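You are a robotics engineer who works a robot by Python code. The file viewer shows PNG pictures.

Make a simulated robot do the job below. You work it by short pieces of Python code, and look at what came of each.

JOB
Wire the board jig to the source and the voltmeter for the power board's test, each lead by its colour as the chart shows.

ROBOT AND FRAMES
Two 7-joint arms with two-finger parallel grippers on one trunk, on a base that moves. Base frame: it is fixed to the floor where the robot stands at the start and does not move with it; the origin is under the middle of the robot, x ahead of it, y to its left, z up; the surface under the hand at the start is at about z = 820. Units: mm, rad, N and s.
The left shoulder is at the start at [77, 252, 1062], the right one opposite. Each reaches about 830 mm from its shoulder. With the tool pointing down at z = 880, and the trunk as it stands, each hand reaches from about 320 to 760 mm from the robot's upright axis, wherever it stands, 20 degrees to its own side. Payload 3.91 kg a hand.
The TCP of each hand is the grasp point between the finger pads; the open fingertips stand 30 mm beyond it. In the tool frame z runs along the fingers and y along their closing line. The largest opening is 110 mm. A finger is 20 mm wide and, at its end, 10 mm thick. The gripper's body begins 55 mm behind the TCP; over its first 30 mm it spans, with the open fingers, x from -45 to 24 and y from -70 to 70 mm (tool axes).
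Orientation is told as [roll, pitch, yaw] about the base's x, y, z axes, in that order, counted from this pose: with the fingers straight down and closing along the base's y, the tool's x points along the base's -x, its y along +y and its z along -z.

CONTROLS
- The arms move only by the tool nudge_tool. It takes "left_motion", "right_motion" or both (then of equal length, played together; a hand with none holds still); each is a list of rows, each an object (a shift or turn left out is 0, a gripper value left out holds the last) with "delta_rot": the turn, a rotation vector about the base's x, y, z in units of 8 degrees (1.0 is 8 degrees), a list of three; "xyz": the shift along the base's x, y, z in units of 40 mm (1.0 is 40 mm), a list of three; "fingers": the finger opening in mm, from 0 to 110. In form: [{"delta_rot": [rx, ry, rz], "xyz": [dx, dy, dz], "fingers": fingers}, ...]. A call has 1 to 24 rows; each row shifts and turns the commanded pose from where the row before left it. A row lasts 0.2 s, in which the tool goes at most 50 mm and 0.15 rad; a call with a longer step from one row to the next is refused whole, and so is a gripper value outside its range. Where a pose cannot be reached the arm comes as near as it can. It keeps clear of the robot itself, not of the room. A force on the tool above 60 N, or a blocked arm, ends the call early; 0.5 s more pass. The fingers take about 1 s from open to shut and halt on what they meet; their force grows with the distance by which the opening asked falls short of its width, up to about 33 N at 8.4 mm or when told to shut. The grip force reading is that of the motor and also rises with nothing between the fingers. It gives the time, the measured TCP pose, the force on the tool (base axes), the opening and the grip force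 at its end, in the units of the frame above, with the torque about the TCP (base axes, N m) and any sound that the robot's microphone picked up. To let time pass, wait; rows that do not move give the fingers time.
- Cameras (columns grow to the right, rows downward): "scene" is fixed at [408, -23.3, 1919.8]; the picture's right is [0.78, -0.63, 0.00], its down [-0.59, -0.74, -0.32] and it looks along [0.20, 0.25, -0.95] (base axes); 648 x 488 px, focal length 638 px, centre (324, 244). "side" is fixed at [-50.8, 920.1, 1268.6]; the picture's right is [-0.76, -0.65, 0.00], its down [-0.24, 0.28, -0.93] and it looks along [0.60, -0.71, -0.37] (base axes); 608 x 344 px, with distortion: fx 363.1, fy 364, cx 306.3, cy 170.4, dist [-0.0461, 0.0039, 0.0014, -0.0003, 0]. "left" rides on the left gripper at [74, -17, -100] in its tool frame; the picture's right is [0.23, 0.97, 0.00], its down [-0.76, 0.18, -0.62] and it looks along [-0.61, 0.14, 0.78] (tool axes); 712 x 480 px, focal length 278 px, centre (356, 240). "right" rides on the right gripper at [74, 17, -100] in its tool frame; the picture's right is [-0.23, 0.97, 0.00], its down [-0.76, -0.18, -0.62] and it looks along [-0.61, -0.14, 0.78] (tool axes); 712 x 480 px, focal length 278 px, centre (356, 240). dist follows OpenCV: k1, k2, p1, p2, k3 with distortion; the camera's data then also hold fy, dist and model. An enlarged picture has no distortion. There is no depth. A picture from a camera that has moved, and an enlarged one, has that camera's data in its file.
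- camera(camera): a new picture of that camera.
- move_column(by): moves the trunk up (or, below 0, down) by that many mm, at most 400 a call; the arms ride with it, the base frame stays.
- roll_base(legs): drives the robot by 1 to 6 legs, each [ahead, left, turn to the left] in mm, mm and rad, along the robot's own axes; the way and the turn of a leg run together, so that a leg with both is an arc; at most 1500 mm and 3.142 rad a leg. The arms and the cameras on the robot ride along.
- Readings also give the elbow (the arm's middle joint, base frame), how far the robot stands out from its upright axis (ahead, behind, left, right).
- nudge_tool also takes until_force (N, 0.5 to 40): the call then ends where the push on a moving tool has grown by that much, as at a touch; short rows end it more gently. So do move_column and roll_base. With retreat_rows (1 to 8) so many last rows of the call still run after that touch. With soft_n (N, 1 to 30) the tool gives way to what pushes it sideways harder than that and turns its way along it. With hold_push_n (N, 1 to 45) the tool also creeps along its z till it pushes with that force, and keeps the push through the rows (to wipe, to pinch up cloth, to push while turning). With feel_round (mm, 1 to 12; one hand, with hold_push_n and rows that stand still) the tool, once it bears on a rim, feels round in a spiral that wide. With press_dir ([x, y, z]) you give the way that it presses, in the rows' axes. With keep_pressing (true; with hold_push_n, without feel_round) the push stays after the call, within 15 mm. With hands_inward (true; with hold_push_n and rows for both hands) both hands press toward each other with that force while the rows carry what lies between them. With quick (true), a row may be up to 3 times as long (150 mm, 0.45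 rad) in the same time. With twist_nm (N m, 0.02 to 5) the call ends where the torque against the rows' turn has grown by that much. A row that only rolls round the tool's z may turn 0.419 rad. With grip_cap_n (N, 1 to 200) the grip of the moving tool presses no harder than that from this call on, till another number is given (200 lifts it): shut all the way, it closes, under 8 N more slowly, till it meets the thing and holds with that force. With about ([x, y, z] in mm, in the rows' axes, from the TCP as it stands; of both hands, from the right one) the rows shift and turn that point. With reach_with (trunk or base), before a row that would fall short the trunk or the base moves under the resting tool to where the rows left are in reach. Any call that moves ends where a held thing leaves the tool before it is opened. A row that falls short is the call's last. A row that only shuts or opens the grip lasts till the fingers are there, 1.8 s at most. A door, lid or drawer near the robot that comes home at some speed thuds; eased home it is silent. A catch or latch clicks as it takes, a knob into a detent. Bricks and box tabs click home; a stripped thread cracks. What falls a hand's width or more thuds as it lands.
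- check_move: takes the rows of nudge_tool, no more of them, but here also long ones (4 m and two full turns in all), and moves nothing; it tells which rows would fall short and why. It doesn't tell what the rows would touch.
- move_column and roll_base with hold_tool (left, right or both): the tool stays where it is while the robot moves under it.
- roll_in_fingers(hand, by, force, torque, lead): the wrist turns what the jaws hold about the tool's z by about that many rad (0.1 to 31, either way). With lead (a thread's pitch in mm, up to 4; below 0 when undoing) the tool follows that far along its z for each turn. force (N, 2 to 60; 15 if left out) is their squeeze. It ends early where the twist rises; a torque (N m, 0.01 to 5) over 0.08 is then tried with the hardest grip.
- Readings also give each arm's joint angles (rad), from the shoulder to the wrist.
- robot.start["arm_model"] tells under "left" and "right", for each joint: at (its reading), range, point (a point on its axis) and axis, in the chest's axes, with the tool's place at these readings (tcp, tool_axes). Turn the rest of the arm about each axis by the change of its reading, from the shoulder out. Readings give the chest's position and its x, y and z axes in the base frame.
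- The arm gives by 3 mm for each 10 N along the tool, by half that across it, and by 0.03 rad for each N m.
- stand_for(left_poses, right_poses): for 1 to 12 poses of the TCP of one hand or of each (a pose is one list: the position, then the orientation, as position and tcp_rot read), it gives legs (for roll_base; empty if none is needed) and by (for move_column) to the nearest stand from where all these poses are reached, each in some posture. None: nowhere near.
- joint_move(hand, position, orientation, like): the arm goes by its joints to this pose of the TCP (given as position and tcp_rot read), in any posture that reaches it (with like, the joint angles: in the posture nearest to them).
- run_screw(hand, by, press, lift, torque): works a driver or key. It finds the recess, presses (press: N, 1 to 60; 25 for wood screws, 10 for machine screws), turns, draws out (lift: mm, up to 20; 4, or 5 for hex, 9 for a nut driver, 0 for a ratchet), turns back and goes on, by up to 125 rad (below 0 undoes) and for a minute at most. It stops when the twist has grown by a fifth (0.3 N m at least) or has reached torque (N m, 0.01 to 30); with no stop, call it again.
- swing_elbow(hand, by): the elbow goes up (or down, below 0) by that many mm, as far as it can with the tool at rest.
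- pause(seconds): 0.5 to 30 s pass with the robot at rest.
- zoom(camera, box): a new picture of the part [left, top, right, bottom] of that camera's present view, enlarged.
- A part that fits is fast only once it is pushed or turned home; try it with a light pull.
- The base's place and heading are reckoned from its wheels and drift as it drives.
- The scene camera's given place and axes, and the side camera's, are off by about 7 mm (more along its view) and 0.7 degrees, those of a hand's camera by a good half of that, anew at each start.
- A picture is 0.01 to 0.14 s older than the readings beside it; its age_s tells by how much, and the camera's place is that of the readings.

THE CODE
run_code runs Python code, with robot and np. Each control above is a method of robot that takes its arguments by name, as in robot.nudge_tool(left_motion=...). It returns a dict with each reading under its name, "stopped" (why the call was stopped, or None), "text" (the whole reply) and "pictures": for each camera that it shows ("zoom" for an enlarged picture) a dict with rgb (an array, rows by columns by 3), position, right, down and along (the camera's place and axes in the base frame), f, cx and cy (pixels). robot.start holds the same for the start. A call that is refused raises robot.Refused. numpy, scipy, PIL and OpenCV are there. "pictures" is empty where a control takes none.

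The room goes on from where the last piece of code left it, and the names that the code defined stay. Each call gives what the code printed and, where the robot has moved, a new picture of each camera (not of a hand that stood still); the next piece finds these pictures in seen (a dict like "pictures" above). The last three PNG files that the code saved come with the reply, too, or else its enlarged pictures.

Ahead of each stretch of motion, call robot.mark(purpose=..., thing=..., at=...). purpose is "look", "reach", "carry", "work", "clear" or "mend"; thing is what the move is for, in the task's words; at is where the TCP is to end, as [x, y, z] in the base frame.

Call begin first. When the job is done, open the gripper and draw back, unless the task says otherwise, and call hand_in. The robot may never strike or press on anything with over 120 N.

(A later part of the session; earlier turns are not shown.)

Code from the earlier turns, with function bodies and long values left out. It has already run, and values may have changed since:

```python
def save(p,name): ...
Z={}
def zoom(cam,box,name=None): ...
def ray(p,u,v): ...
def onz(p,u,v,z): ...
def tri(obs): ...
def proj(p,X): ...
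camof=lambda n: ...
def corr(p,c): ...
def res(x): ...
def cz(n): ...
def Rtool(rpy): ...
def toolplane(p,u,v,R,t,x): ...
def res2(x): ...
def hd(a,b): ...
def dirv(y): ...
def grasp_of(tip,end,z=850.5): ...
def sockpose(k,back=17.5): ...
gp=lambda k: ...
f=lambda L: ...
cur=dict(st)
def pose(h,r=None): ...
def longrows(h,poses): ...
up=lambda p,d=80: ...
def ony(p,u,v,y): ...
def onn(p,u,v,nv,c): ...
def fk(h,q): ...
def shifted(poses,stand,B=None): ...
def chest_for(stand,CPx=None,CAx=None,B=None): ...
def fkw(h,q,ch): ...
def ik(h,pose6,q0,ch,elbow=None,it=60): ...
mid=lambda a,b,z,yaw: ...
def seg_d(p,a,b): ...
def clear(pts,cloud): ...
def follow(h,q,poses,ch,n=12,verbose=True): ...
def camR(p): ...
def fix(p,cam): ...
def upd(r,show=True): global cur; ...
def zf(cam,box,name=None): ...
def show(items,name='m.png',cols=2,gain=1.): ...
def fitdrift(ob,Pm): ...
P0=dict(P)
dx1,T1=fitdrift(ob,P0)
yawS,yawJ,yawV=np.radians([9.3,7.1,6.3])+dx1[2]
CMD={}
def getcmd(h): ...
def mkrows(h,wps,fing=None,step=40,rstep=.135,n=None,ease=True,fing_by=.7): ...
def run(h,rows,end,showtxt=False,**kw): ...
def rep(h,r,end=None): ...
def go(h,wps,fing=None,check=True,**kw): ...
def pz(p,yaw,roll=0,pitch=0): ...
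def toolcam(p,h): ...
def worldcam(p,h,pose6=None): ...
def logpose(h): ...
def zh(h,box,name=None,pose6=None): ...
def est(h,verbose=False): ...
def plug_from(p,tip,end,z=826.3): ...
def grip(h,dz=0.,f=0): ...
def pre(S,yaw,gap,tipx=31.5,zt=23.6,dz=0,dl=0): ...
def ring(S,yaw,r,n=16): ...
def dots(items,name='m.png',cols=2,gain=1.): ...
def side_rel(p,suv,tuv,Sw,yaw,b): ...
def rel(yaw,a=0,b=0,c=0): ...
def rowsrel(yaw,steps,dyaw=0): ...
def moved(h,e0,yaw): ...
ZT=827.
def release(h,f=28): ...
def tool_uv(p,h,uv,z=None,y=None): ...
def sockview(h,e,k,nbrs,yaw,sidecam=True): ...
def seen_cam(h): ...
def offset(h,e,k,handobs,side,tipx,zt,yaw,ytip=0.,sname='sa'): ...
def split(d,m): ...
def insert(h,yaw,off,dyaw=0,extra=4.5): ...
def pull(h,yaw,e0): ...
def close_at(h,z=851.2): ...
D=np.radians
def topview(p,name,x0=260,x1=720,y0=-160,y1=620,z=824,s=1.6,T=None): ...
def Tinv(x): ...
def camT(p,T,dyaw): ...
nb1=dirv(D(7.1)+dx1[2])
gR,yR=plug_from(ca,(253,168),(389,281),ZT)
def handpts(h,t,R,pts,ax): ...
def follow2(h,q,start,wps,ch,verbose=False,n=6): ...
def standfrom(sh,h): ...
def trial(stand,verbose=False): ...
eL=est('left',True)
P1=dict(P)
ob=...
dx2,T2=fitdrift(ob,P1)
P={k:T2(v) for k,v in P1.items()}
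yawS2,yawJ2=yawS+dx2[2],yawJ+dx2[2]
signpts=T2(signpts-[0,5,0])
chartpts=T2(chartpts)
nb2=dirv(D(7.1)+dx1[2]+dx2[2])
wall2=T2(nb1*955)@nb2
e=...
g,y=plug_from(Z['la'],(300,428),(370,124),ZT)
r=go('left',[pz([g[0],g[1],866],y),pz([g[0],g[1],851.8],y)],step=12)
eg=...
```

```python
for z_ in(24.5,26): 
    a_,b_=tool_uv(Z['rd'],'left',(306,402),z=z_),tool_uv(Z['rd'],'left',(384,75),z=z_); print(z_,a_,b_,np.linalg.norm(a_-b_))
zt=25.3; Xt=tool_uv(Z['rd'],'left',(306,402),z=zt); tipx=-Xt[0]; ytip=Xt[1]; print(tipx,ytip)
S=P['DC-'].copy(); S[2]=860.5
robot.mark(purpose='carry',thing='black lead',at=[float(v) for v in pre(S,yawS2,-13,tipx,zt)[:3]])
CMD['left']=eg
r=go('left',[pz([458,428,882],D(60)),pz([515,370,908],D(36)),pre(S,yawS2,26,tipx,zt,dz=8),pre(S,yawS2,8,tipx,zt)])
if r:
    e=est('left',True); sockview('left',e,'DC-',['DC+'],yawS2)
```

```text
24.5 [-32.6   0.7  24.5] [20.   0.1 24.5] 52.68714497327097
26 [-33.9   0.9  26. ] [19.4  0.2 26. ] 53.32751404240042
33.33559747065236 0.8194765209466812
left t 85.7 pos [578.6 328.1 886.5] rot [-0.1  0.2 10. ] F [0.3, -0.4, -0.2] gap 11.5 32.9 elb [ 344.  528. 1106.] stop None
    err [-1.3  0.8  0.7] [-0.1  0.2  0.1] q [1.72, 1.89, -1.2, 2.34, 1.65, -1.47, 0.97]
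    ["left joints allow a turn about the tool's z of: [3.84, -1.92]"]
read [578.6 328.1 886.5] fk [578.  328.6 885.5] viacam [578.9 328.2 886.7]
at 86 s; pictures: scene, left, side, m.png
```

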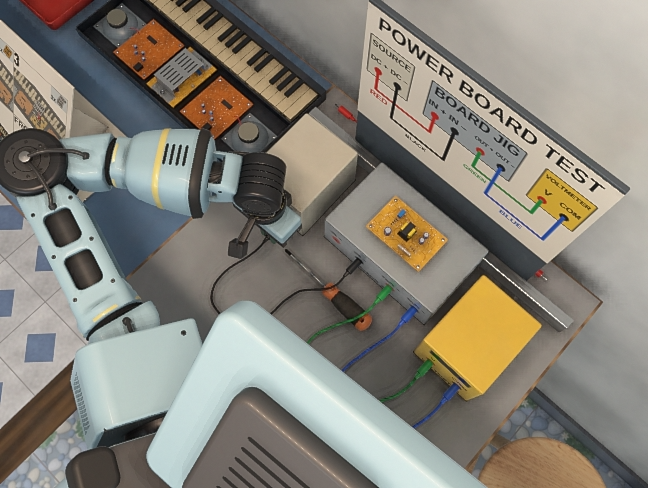

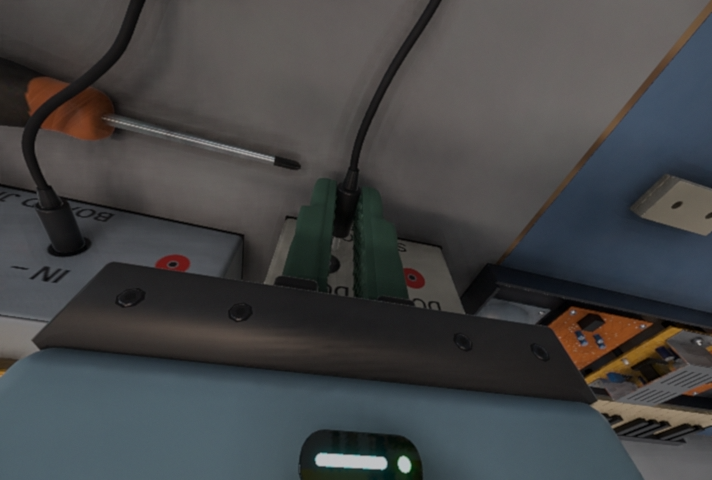

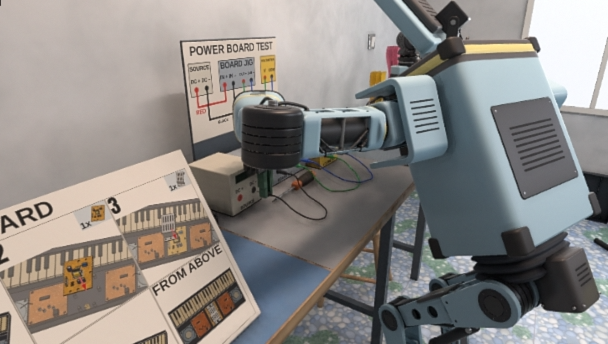

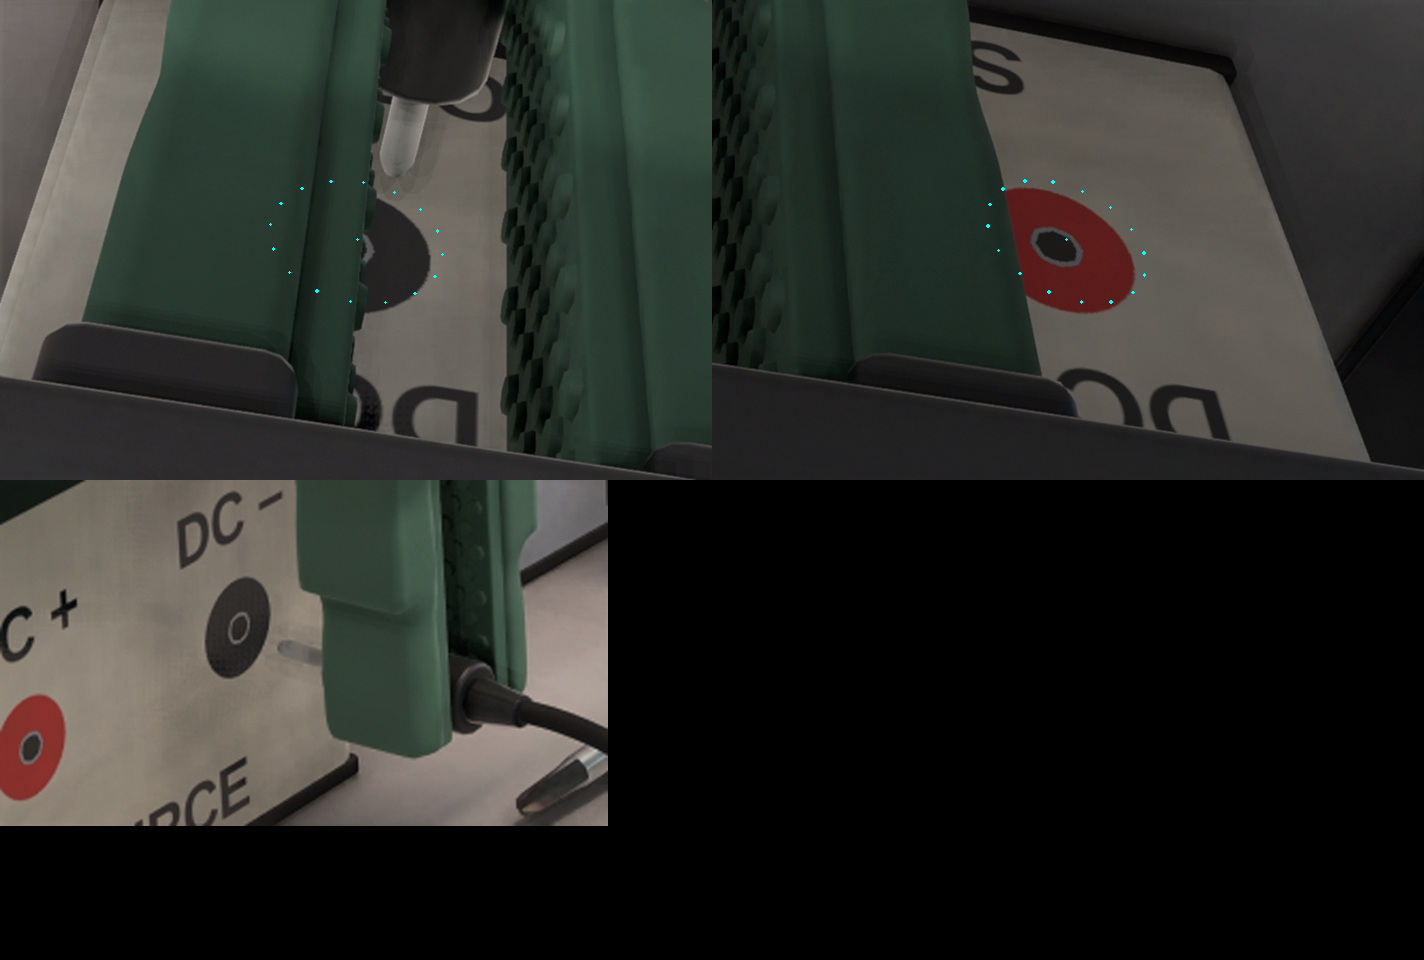

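```python
Xt=tool_uv(Z['nDC-'],'left',(396,178),z=zt); print(Xt); tipx,ytip=-Xt[0],Xt[1]
off=offset('left',e,'DC-',[('DC+',(345,247)),('DC-',(347,247))],((239,147),(278,167)),tipx,zt,yawS2,ytip)
rear=side_rel(Z['sa'],(239,147),(525,231),P0['DC-'],yawS2,off[1]-.6); print(rear)
def pull(h,yaw,e0):
    F=np.array(cur[h+'_force'])@dirv(yaw); d=(4.5-F)/2.5
    r=run(h,rowsrel(yaw,[(-d*.6,0,0),(-d*.4,0,0)])+[{},{}],None); e=moved(h,e0,yaw); print('pull N',(np.array(cur[h+'_force'])@dirv(yaw)).round(1)); return e
if abs(off[1])<3.5 and abs(off[2])<4:
    robot.mark(purpose='work',thing='black lead',at=[float(v) for v in pre(S,yawS2,-13,tipx,zt)[:3]])
    ok,e0=insert('left',yawS2,off,0,extra=4.2)
    if ok: e=pull('left',yawS2,e0)
    e=est('left'); sockview('left',e,'DC-',[],yawS2)
```

```text
[-33.1   1.   25.3]
tip rel socket (along,left,up) [-10.5   3.1  -0.1] res [ 0.2  0.  -0.1  0.5 -0.4 -0.4  0.4 -0.2  0.2]
[-62.7   2.5  -0.6]
left t 87.4 pos [596.2 327.9 886.6] rot [ 0.1  0.6 10.4] F [-4.7, 2.2, -4.2] gap 11.5 32.7 elb [ 360.  526. 1102.] stop None
    ["left joints allow a turn about the tool's z of: [3.84, -1.92]"]
moved along/left/up [16.4 -2.9 -0. ] torque [0.04, 0.22, 0.1]
depth 5.8
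left t 88.8 pos [603.8 329.4 887.1] rot [ 0.3  0.9 10.3] F [-8.2, 3.0, -2.1] gap 11.5 33.3 elb [ 370.  525. 1098.] stop None
    ["left joints allow a turn about the tool's z of: [3.84, -1.92]", 'heard: snap']
moved along/left/up [25.2 -2.6 -0.2] torque [0.04, 0.25, 0.08]
depth 14.7
left t 89.7 pos [603.6 329.2 886.7] rot [ 0.3  0.1 10.5] F [2.7, 6.4, -2.5] gap 11.5 32.7 elb [ 368.  524. 1097.] stop None
    ["left joints allow a turn about the tool's z of: [3.84, -1.92]"]
moved along/left/up [24.9 -2.8 -0. ] torque [0.13, 0.02, 0.18]
pull N 3.8
at 90 s; pictures: scene, left, side, m.png
```

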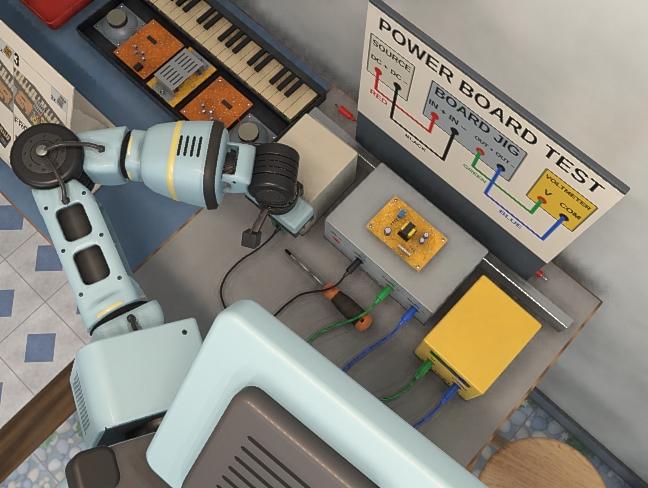

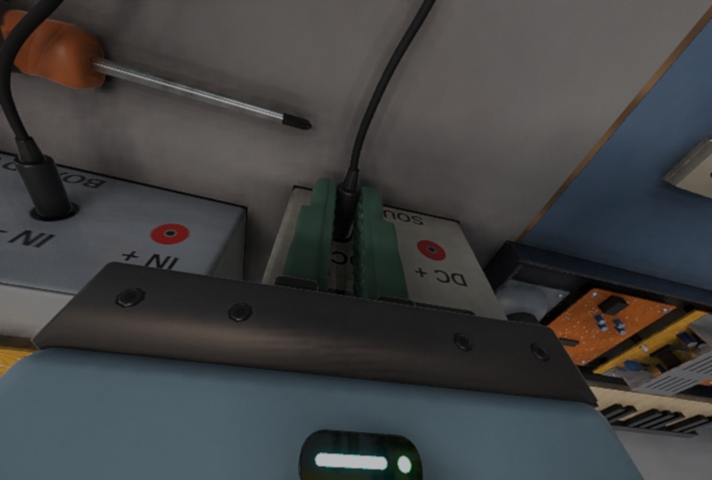

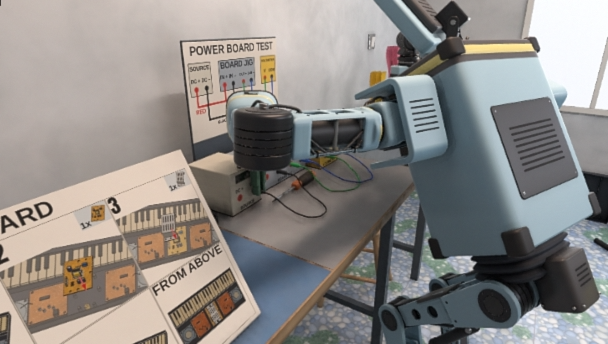

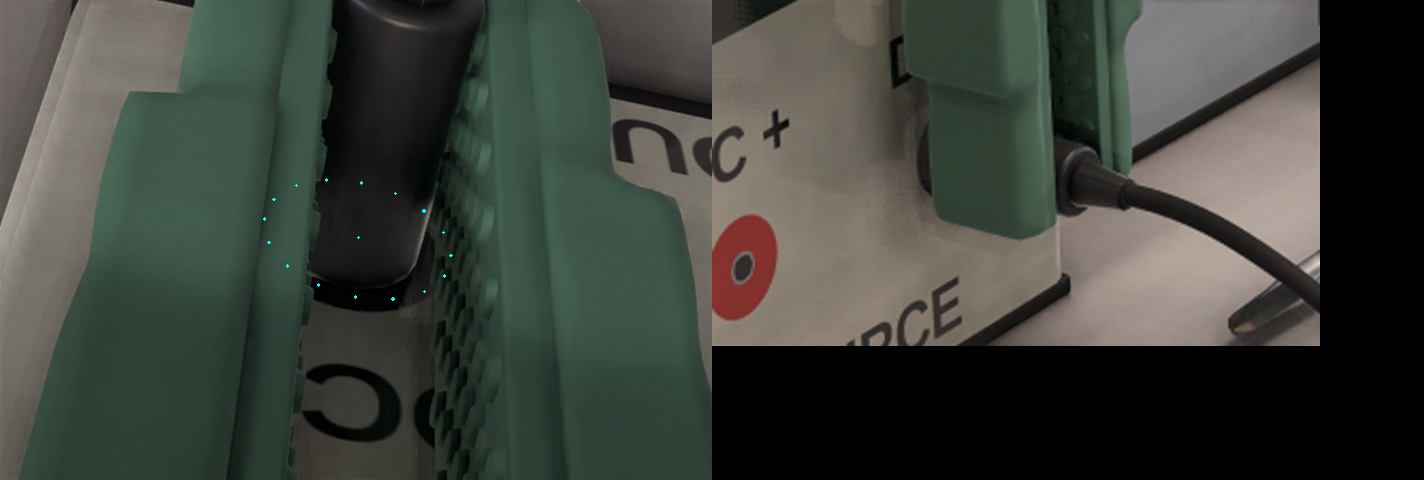

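```python
eR=est('right'); a=zh('right',[410,70,550,165],'ra',eR); b=zh('right',[290,190,400,265],'rb',eR)
def wallline(c,z): return [nb2*c+np.array([-nb2[1],nb2[0],0])*l+[0,0,z] for l in np.arange(-900,0,25)]
dots([(a,wallline(945,0)),(b,wallline(945,0))],gain=1.5)
```

```text
at 90 s; pictures: m.png
```

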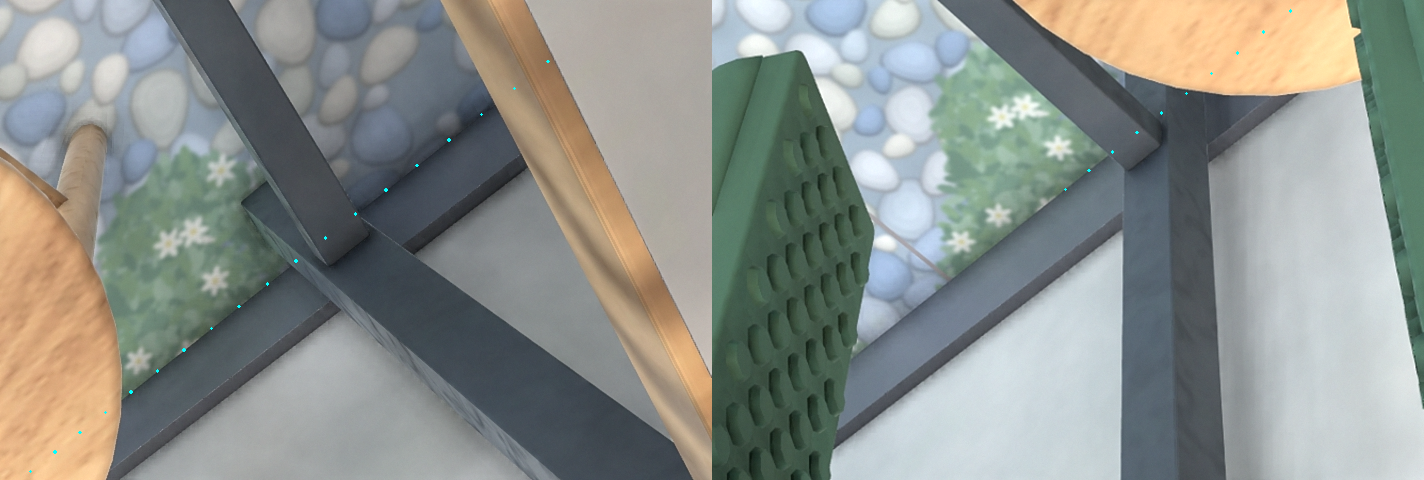

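```python
for n_,bot,ft,bk in[('ra',(450,133),(470,192),(476,203)),('rb',(300,228),(300,300),(300,316))]:
    c=onz(Z[n_],*bot,0)@nb2; Xf=onn(Z[n_],*ft,nb2,c); Xb=onz(Z[n_],*bk,Xf[2]); print('skirting n',c.round(1),'height',Xf[2].round(0),'wall n',(Xb@nb2).round(1))
yR2=yR+dx2[2]; gR2=P['redtip']-dirv(yR2)*30; print(gR2,gR2@nb2,np.degrees(yR2), 'rail n',T2(nb1*860)@nb2,'chart edge',chartpts[0])
nb1_=nb1; nb1=nb2
ch=(np.array(cur['chest position']),np.array(cur['chest axes']).T); q=np.array(cur['left_joint angles'])
rl=D(-2.5); gx=gR2-nb2*5
sB=[pz([598,329,926],D(11)),pz([625,400,990],D(35)),pz([735,505,995],D(78),D(-4)),pz([818,520,965],D(97),D(-5)),pz([838,480,925],D(97),D(-3)),pz([gx[0]-2,gx[1]+2,893],yR2,rl),pz([gx[0],gx[1],851],yR2,rl)]
follow2('left',q,e,sB,ch,True)
CMD['left']=e
rows,end=mkrows('left',sB); print(len(rows),robot.check_move(left_motion=rows[:24])['text'])
```

```text
skirting n 941.1 height 97.0 wall n 950.7
skirting n 942.7 height 100.0 wall n 953.2
[846.6 445.7 827. ] 899.0158800044949 97.34482024040474 rail n 859.6620407546646 chart edge [817.1 383.  850. ]
   [598. 329. 926.] [1.76, 1.82, -1.08, 2.27, 1.72, -1.61, 0.99] elb [ 362.  527. 1099.] sign,chart,wall [ 70. 171. 265.] 0.0
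   [625. 400. 990.] [1.8, 1.84, -0.95, 2.0, 1.78, -1.81, 1.15] elb [ 355.  528. 1102.] sign,chart,wall [ 72. 143. 234.] 0.0
   [735. 505. 995.] [1.78, 1.58, -0.85, 1.37, 1.5, -1.87, 1.47] elb [ 433.  507. 1077.] sign,chart,wall [ 58.  80. 105.] 0.0
   [818. 520. 965.] [1.89, 1.28, -0.82, 0.94, 1.19, -1.84, 1.58] elb [ 515.  458. 1056.] sign,chart,wall [76. 33. 27.] 0.0
   [838. 480. 925.] [1.81, 1.21, -0.84, 0.95, 1.21, -1.8, 1.67] elb [ 531.  443. 1041.] sign,chart,wall [133.  20.  11.] 0.0
   [840. 447. 893.] [1.71, 1.21, -0.84, 1.05, 1.26, -1.74, 1.78] elb [ 528.  444. 1027.] sign,chart,wall [140.  11.  11.] 0.0
   [842. 445. 851.] [1.63, 1.2, -0.86, 1.05, 1.29, -1.64, 1.79] elb [ 526.  443. 1014.] sign,chart,wall [140.  10.  11.] 0.0
20 every row is in reach
at 90 s; pictures: scene, side
```

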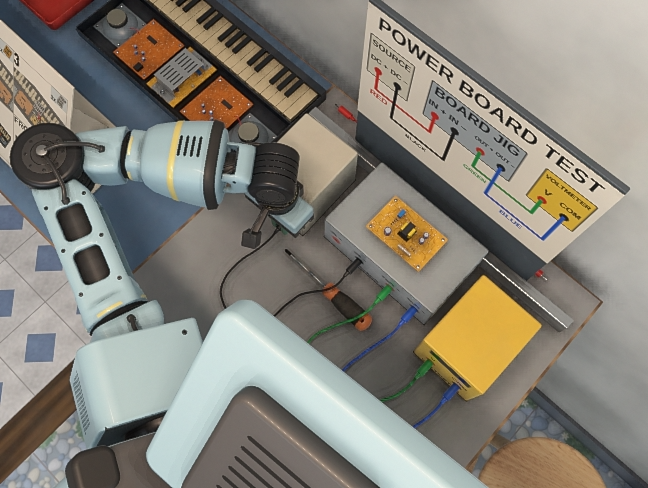

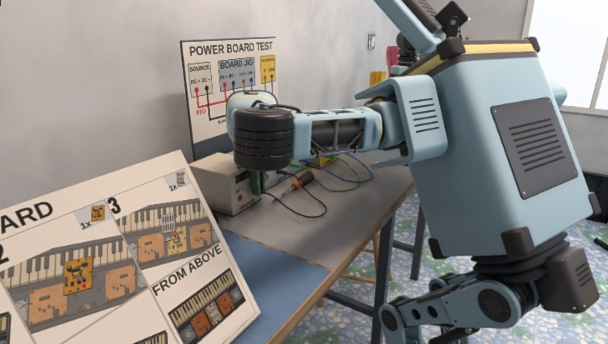

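```python
robot.mark(purpose='clear',thing='black lead',at=[598,329,926])
e=release('left',28); CMD['left']=e
robot.mark(purpose='reach',thing='red lead',at=[float(gx[0]),float(gx[1]),851])
r=go('left',sB[:4]+[pz([832,480,925],D(97),D(-3))])
if r:
    e=est('left',True)
    a=zh('left',[200,0,500,202],'la',e); c=zf('scene',[270,10,420,160],'ca'); d=zf('side',[150,90,270,180],'sa')
    show([(a,[gR2,P['redtip']]),(c,[]),(d,[])],gain=1.3)
```

```text
left t 91.2 pos [603.6 329.2 886.6] rot [ 0.3 -0.1 10.5] F [0.1, 0.0, 0.4] gap 27.5 0.1 elb [ 368.  524. 1097.] stop None
    ["left joints allow a turn about the tool's z of: [3.84, -1.92]"]
left t 95.1 pos [831.5 478.4 926.3] rot [-3.4  0.2 96.8] F [0.5, -0.9, 0.2] gap 27.5 0.1 elb [ 521.  452. 1040.] stop None
    err [-0.5 -1.6  1.3] [-0.4  0.2 -0.2] q [1.82, 1.25, -0.87, 1.0, 1.26, -1.78, 1.69]
    ["left joints allow a turn about the tool's z of: [4.712, -1.222]"]
read [831.5 478.4 926.3] fk [831.7 480.  926.9] viacam [831.  480.7 927.1]
at 95 s; pictures: scene, left, side, m.png
```

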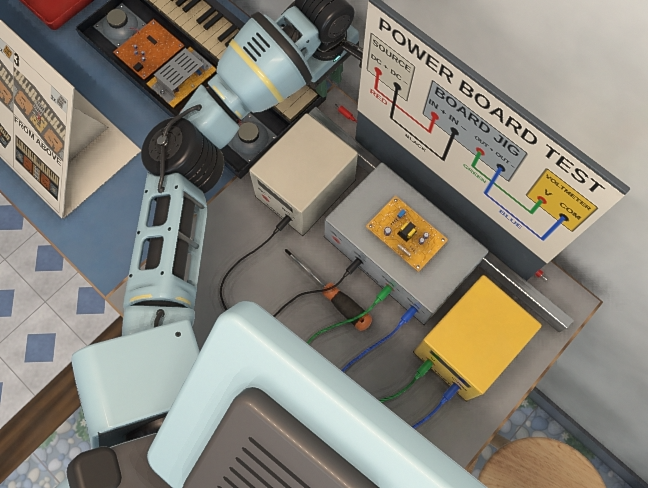

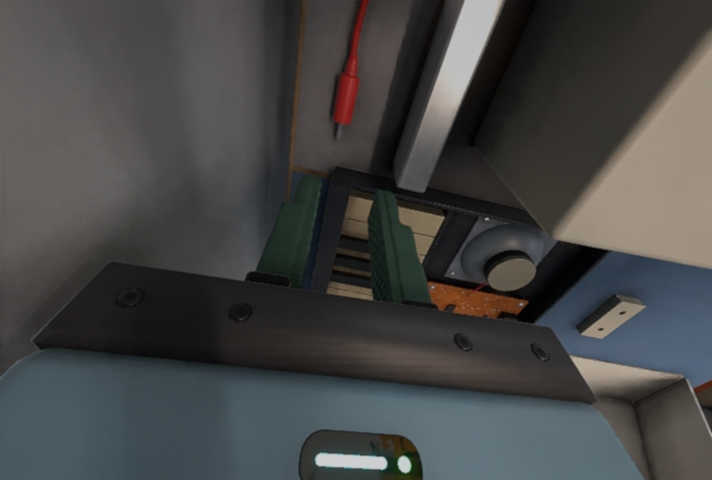

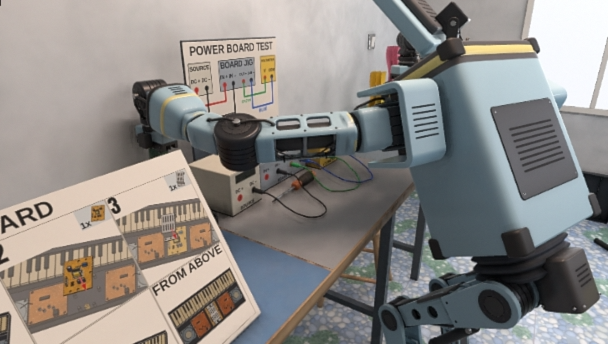

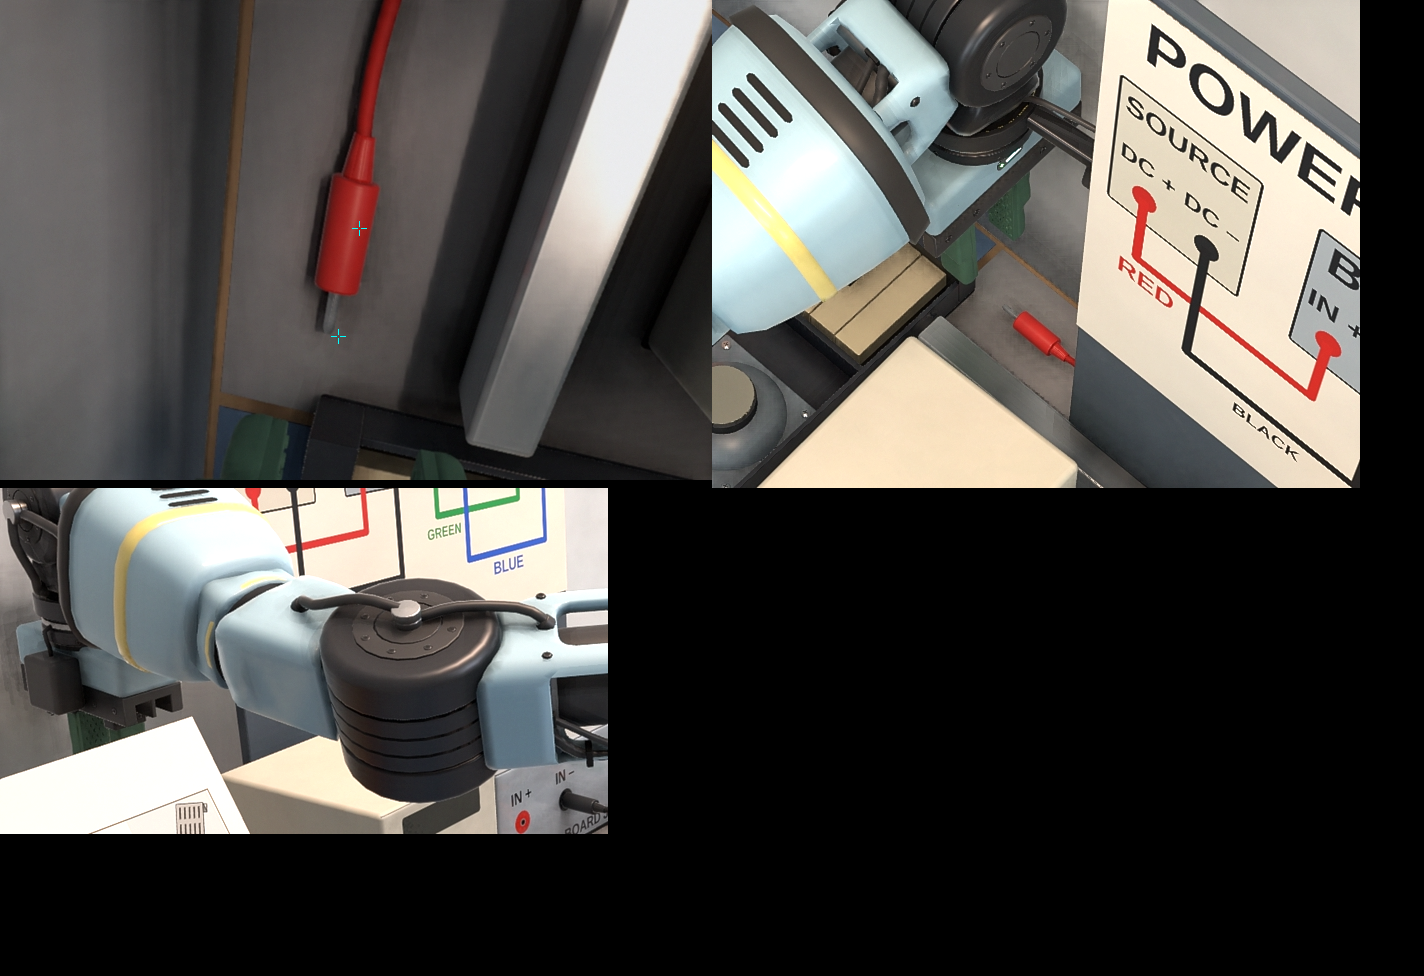

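```python
g,y=plug_from(Z['la'],(326,334),(365,134),826.3); print('n',g@nb2)
print('rail bottom',[(onz(Z['la'],*uv,820)@nb2).round(1) for uv in[(461,390),(520,170),(566,0)]],'top',[(onz(Z['la'],*uv,854)@nb2).round(1) for uv in[(470,440),(555,190),(626,0)]])
print('table edge',[(onz(Z['la'],*uv,820)@nb2).round(1) for uv in[(210,380),(238,10)]])
T12=lambda X:T2(T1(X)); ca=camT(Z['ca'],T12,dx1[2]+dx2[2])
ch=(np.array(cur['chest position']),np.array(cur['chest axes']).T); t,R,pts,ax=fkw('left',cur['left_joint angles'],ch)
print('wrist',pts[5],ax[5].round(2).tolist(),'drum face',onz(ca,308,55,pts[5][2]),onz(ca,308,55,pts[5][2]+15),'ring edge',onz(ca,215,235,pts[5][2]-25))
print('chart edge',[onn(ca,*uv,nb2,856).round(0).tolist() for uv in[(396,5),(382,150),(365,325)]])
```

```text
tip [846.3 476.5 826.3] end [852.8 424.9 826.3] len 52.0 yaw 97.1 grasp [850.2 445.2 826.3]
n 902.5406634970133
rail bottom [np.float64(857.1), np.float64(860.3), np.float64(862.1)] top [np.float64(856.3), np.float64(856.9), np.float64(856.1)]
table edge [np.float64(937.6), np.float64(937.9)]
wrist [ 820.3  479.4 1116.6] [-0.0, -1.0, -0.0] drum face [ 817.9  440.8 1116.6] [ 810.2  432.1 1131.6] ring edge [ 734.6  406.  1091.6]
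chart edge [[812.0, 381.0, 1214.0], [812.0, 381.0, 1115.0], [812.0, 381.0, 963.0]]
at 95 s; pictures: none, as the robot has not moved
```

```python
gx=g-nb2*6.5+dirv(y)*1; rl=D(-2.5); print(gx)
CMD['left']=e
r=go('left',[pz([gx[0]-3,gx[1]+6,893],y,rl),pz([gx[0],gx[1],868],y,rl),pz([gx[0],gx[1],852],y,rl)],fing=32,step=18,fing_by=.4)
if r:
    e=est('left',True); a=zh('left',[262,130,442,251],'la',e); c=zf('scene',[290,40,410,160],'ca')
    show([(a,[g]),(c,[])],gain=1.5)
```

```text
[843.7 445.3 826.3]
left t 96.7 pos [841.8 443.3 853.3] rot [-2.3 -0.1 97.1] F [-0.2, -0.3, -0.4] gap 32.2 0.1 elb [ 526.  440. 1017.] stop None
    err [-1.9 -2.   1.3] [ 0.2 -0.1 -0. ] q [1.65, 1.21, -0.88, 1.05, 1.3, -1.65, 1.78]
    ["left joints allow a turn about the tool's z of: [4.712, -1.222]"]
read [841.8 443.3 853.3] fk [842.7 444.4 852.9] viacam [840.6 443.6 852.3]
at 97 s; pictures: scene, left, side, m.png
```

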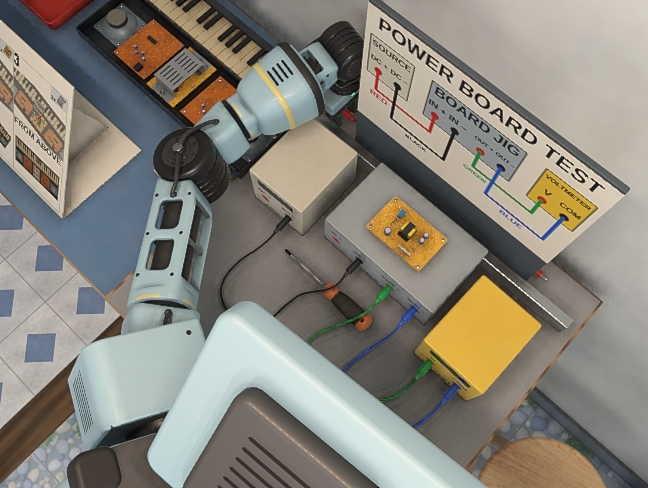

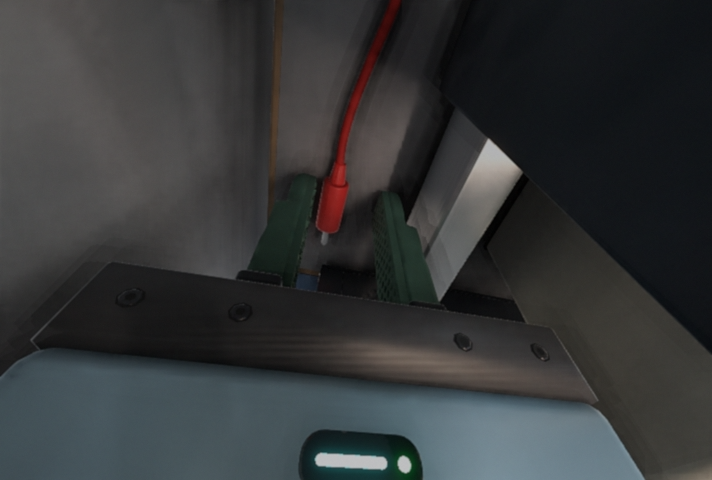

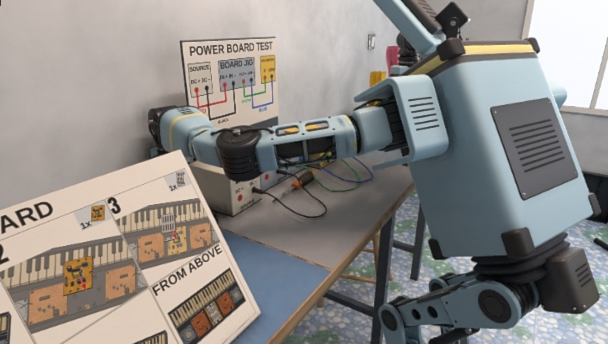

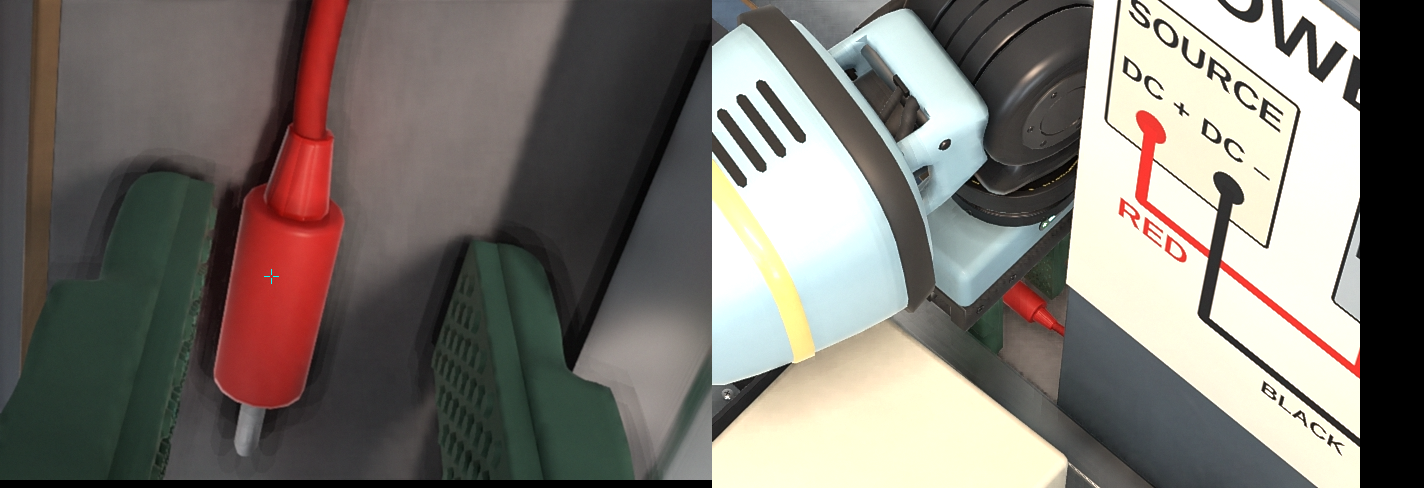

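```python
eg,it=close_at('left',850.8); show([it],gain=1.6)
```

```text
left t 97.4 pos [841.8 444.8 851.1] rot [-2.3 -0.1 97.1] F [-2.0, -0.7, 1.7] gap 11.7 33.1 elb [ 527.  442. 1014.] stop None
    ["left joints allow a turn about the tool's z of: [4.712, -1.222]"]
read [841.8 444.8 851.1] fk [842.7 444.9 850.2] viacam [842.4 445.  850.5]
at 97 s; pictures: scene, left, side, m.png
```

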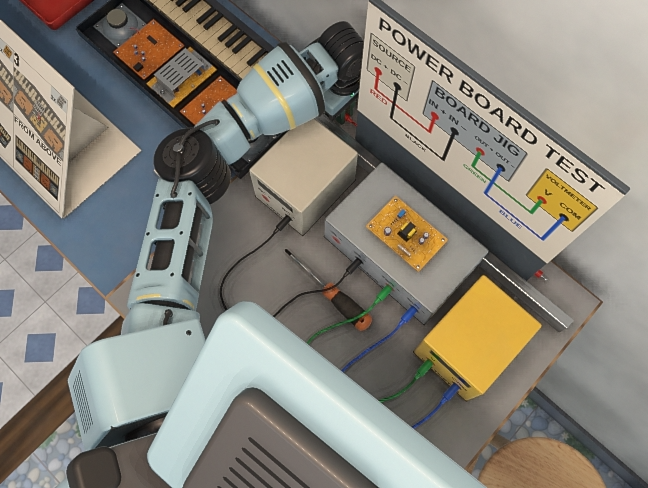

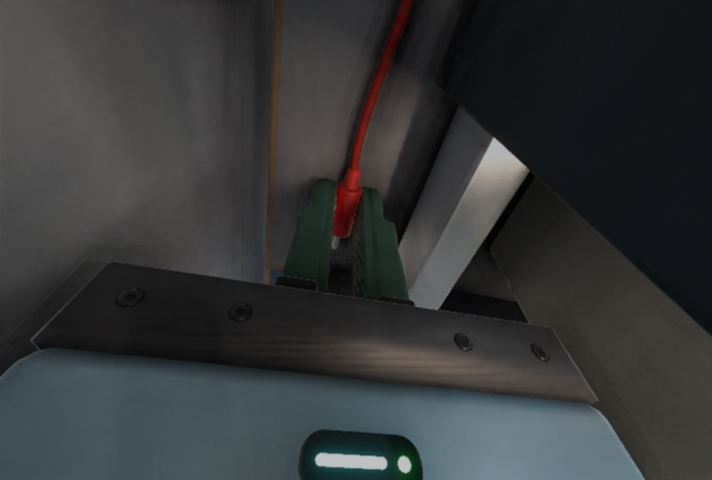

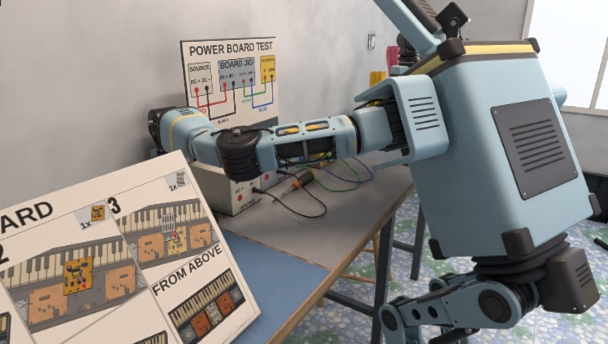

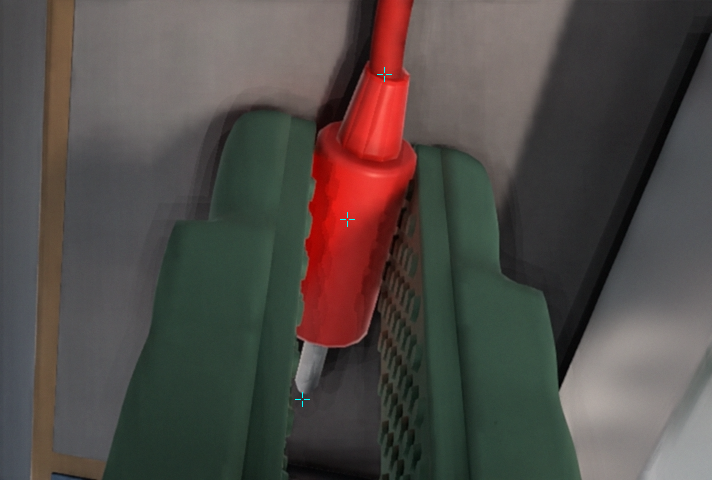

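```python
zt=eg[2]-826.5; Xt=tool_uv(Z['rd'],'left',(303,395),z=zt); print(Xt,tool_uv(Z['rd'],'left',(387,70),z=zt)); tipx,ytip=-Xt[0],Xt[1]
chartpts=np.vstack([chartpts+[-5,-2,0],chartpts+[5,-1,0]])
sC=[pz([841,448,895],D(97),D(-2.5)),pz([833,495,962],D(95),D(-4)),pz([812,520,1070],D(56),D(-3),D(-14)),pz([816,492,1215],D(32),0,D(-50)),pz([822,460,1335],D(22),0,D(-72)),pz([815,456,1450],D(18),0,D(-85))]
ch=(np.array(cur['chest position']),np.array(cur['chest axes']).T); q=np.array(cur['left_joint angles'])
q2,_=follow2('left',q,eg,sC,ch,True)
CMD['left']=eg
rows,end=mkrows('left',sC,step=34); print(len(rows),robot.check_move(left_motion=rows[:24])['text'])
```

```text
[-31.1   0.   24.1] [20.9  0.2 24.1]
   [841. 448. 895.] [1.74, 1.21, -0.86, 1.05, 1.27, -1.74, 1.77] elb [ 529.  443. 1028.] sign,chart,wall [141.  10.  11.] 0.0
   [833. 495. 962.] [1.92, 1.22, -0.85, 0.92, 1.18, -1.86, 1.58] elb [ 531.  444. 1055.] sign,chart,wall [141.  11.  12.] 0.0
   [ 812.  520. 1070.] [2.2, 1.26, -0.92, 1.03, 0.99, -1.98, 0.85] elb [ 519.  453. 1089.] sign,chart,wall [130.  18.  15.] 0.0
   [ 816.  492. 1215.] [2.35, 1.33, -0.91, 1.43, 0.78, -1.79, 0.57] elb [ 498.  468. 1104.] sign,chart,wall [110.  40.  42.] 0.0
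   [ 822.  460. 1335.] [2.48, 1.24, -0.85, 1.45, 0.68, -1.58, 0.42] elb [ 512.  452. 1126.] sign,chart,wall [111.  40.  92.] 0.0
   [ 815.  456. 1450.] [2.69, 1.06, -0.82, 1.22, 0.58, -1.43, 0.22] elb [ 530.  417. 1177.] sign,chart,wall [143. 105. 116.] 0.0
27 every row is in reach
at 97 s; pictures: scene, side
```

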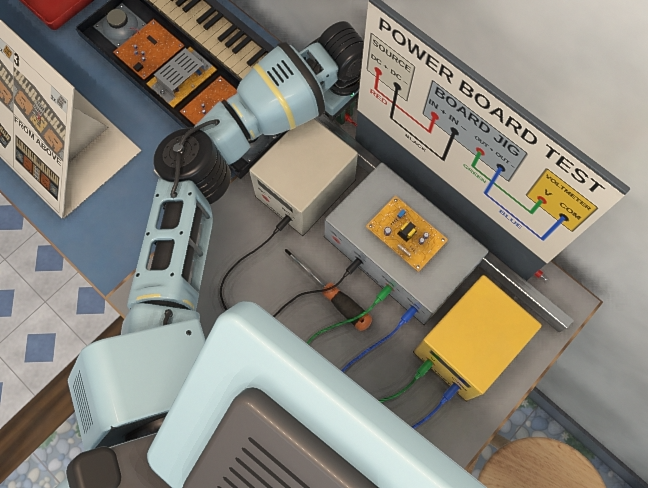

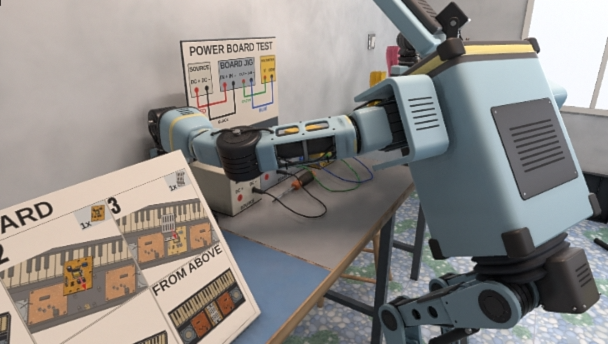

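```python
S=P['IN+'].copy(); S[2]=860.8
robot.mark(purpose='carry',thing='red lead',at=[float(v) for v in pre(S,yawJ2,-13,tipx,zt)[:3]])
r=go('left',sC[:4]+[pz([821,466,1300],D(24),0,D(-66))],step=34)
c=zf('scene',[280,0,440,160],'ca'); d=zf('side',[130,0,290,180],'sa'); c2=zf('scene',[490,230,610,340],'cb')
show([(c,[]),(d,[]),(c2,[])],gain=1.1)
```

```text
left t 102.3 pos [ 820.1  465.1 1297.3] rot [ -0.4 -65.9  24.5] F [0.1, -1.1, -0.1] gap 11.7 32.4 elb [ 508.  461. 1116.] stop None
    err [-0.9 -0.9 -2.7] [-0.4  0.1  0.5] q [2.38, 1.27, -0.81, 1.48, 0.7, -1.65, 0.47]
    ["left joints allow a turn about the tool's z of: [3.491, -3.84]"]
at 103 s; pictures: scene, left, side, m.png
```

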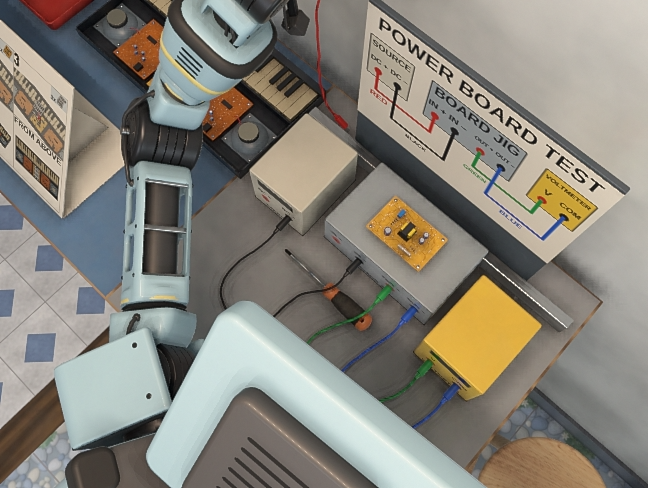

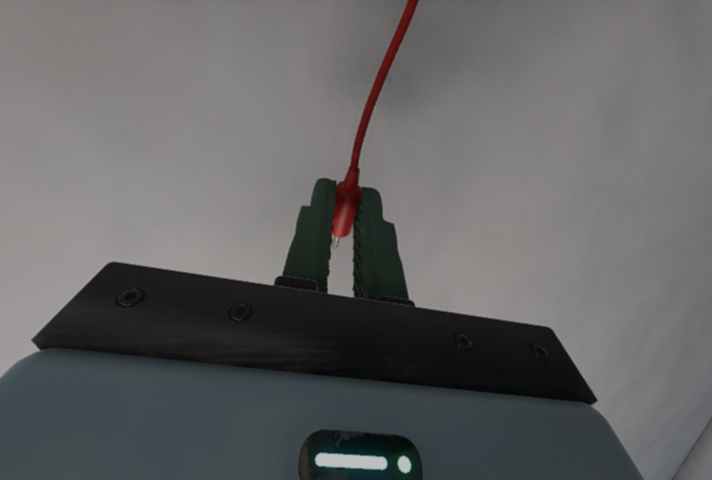

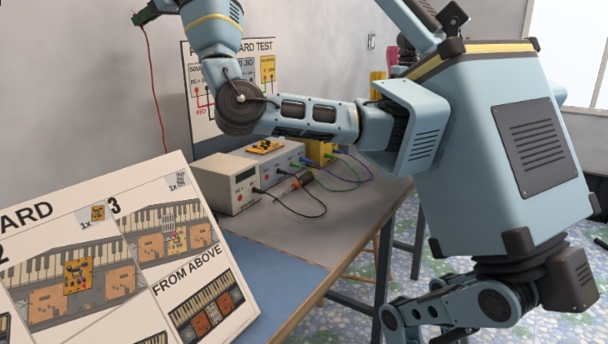

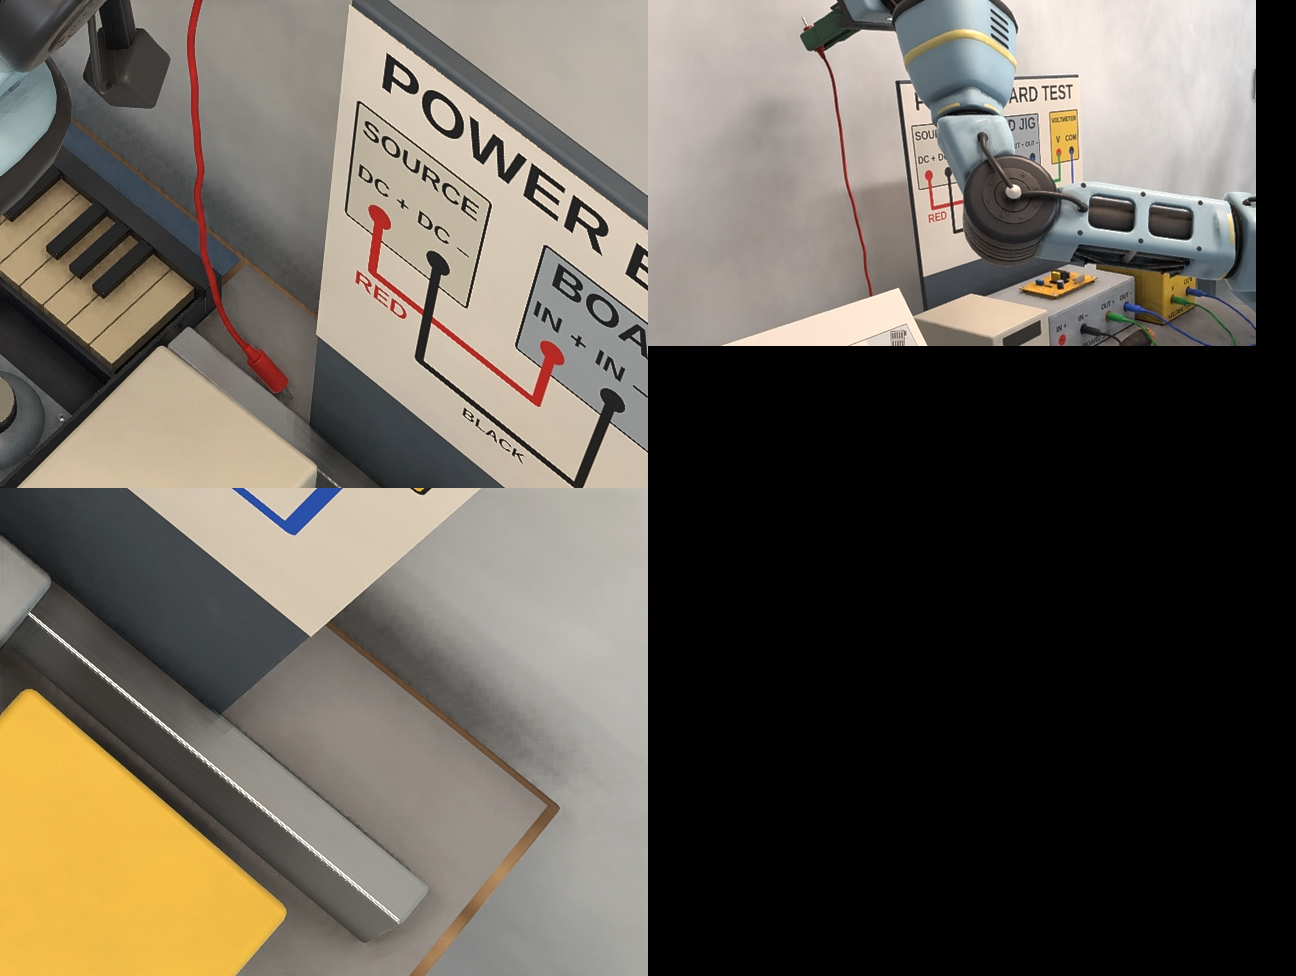

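```python
sD1=[pz([817,456,1410],D(19),0,D(-82)),pz([770,460,1445],D(13),0,D(-87)),pz([650,466,1440],D(-2),0,D(-88)),pz([545,470,1395],D(-19),0,D(-85)),pz([512,466,1345],D(-25),0,D(-80))]
sD2=[pz([495,452,1295],D(-28),0,D(-72)),pz([452,388,1195],D(-30),0,D(-54)),pz([462,322,1090],D(-22),0,D(-30)),pz([530,265,985],D(-4),0,D(-10)),pre(S,yawJ2,28,tipx,zt,dz=22),pre(S,yawJ2,8,tipx,zt)]
print(robot.check_move(left_motion=longrows('left',sD1+sD2))['text'])
ch=(np.array(cur['chest position']),np.array(cur['chest axes']).T); q=np.array(cur['left_joint angles'])
q2,_=follow2('left',q,getcmd('left'),sD1+sD2,ch,True)
```

```text
left hand would fall short: row 9, 10, 11 (row 9: joint 4 at its end (1 is at the shoulder); short by 128.0 mm and 0.419 rad; another posture of the arm reaches the last pose; with reach_with the robot looks for a place from which the rows are in reach)
   [ 817.  456. 1410.] [2.56, 1.13, -0.77, 1.35, 0.59, -1.47, 0.29] elb [ 525.  432. 1152.] sign,chart,wall [137.  96. 110.] 0.0
   [ 770.  460. 1445.] [2.63, 1.17, -0.71, 1.4, 0.7, -1.48, 0.2] elb [ 511.  443. 1156.] sign,chart,wall [149. 142. 138.] 0.0
   [ 650.  466. 1440.] [2.7, 1.33, -0.55, 1.57, 1.09, -1.67, 0.11] elb [ 466.  480. 1138.] sign,chart,wall [100. 204. 212.] 0.0
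   [ 545.  470. 1395.] [2.74, 1.5, -0.42, 1.62, 1.54, -1.86, 0.08] elb [ 420.  508. 1109.] sign,chart,wall [ 68. 311. 318.] 0.0
   [ 512.  466. 1345.] [2.7, 1.71, -0.47, 1.7, 1.83, -1.82, 0.07] elb [ 368.  525. 1071.] sign,chart,wall [ 59. 371. 386.] 0.0
   [ 495.  452. 1295.] [2.71, 1.85, -0.57, 1.8, 1.99, -1.85, 0.07] elb [ 332.  530. 1045.] sign,chart,wall [ 61. 375. 404.] 0.0
   [ 452.  388. 1195.] [2.74, 2.05, -0.68, 2.14, 2.22, -1.93, 0.2] elb [ 280.  526. 1007.] sign,chart,wall [ 70. 368. 422.] 0.0
   [ 462.  322. 1090.] [2.57, 2.1, -0.81, 2.49, 2.21, -1.91, 0.5] elb [ 262.  527. 1022.] sign,chart,wall [ 89. 337. 433.] 0.021
   [530. 265. 985.] [2.18, 1.81, -1.1, 2.49, 1.86, -1.76, 1.06] elb [ 357.  527. 1077.] sign,chart,wall [ 65. 251. 350.] 0.181
   [601. 241. 907.] [1.97, 1.56, -1.3, 2.35, 1.65, -1.65, 1.25] elb [ 439.  503. 1069.] sign,chart,wall [ 57. 176. 274.] 0.075
   [620. 244. 885.] [1.93, 1.54, -1.34, 2.28, 1.59, -1.6, 1.21] elb [ 447.  499. 1065.] sign,chart,wall [ 66. 156. 254.] 0.0
at 103 s; pictures: scene, side
```

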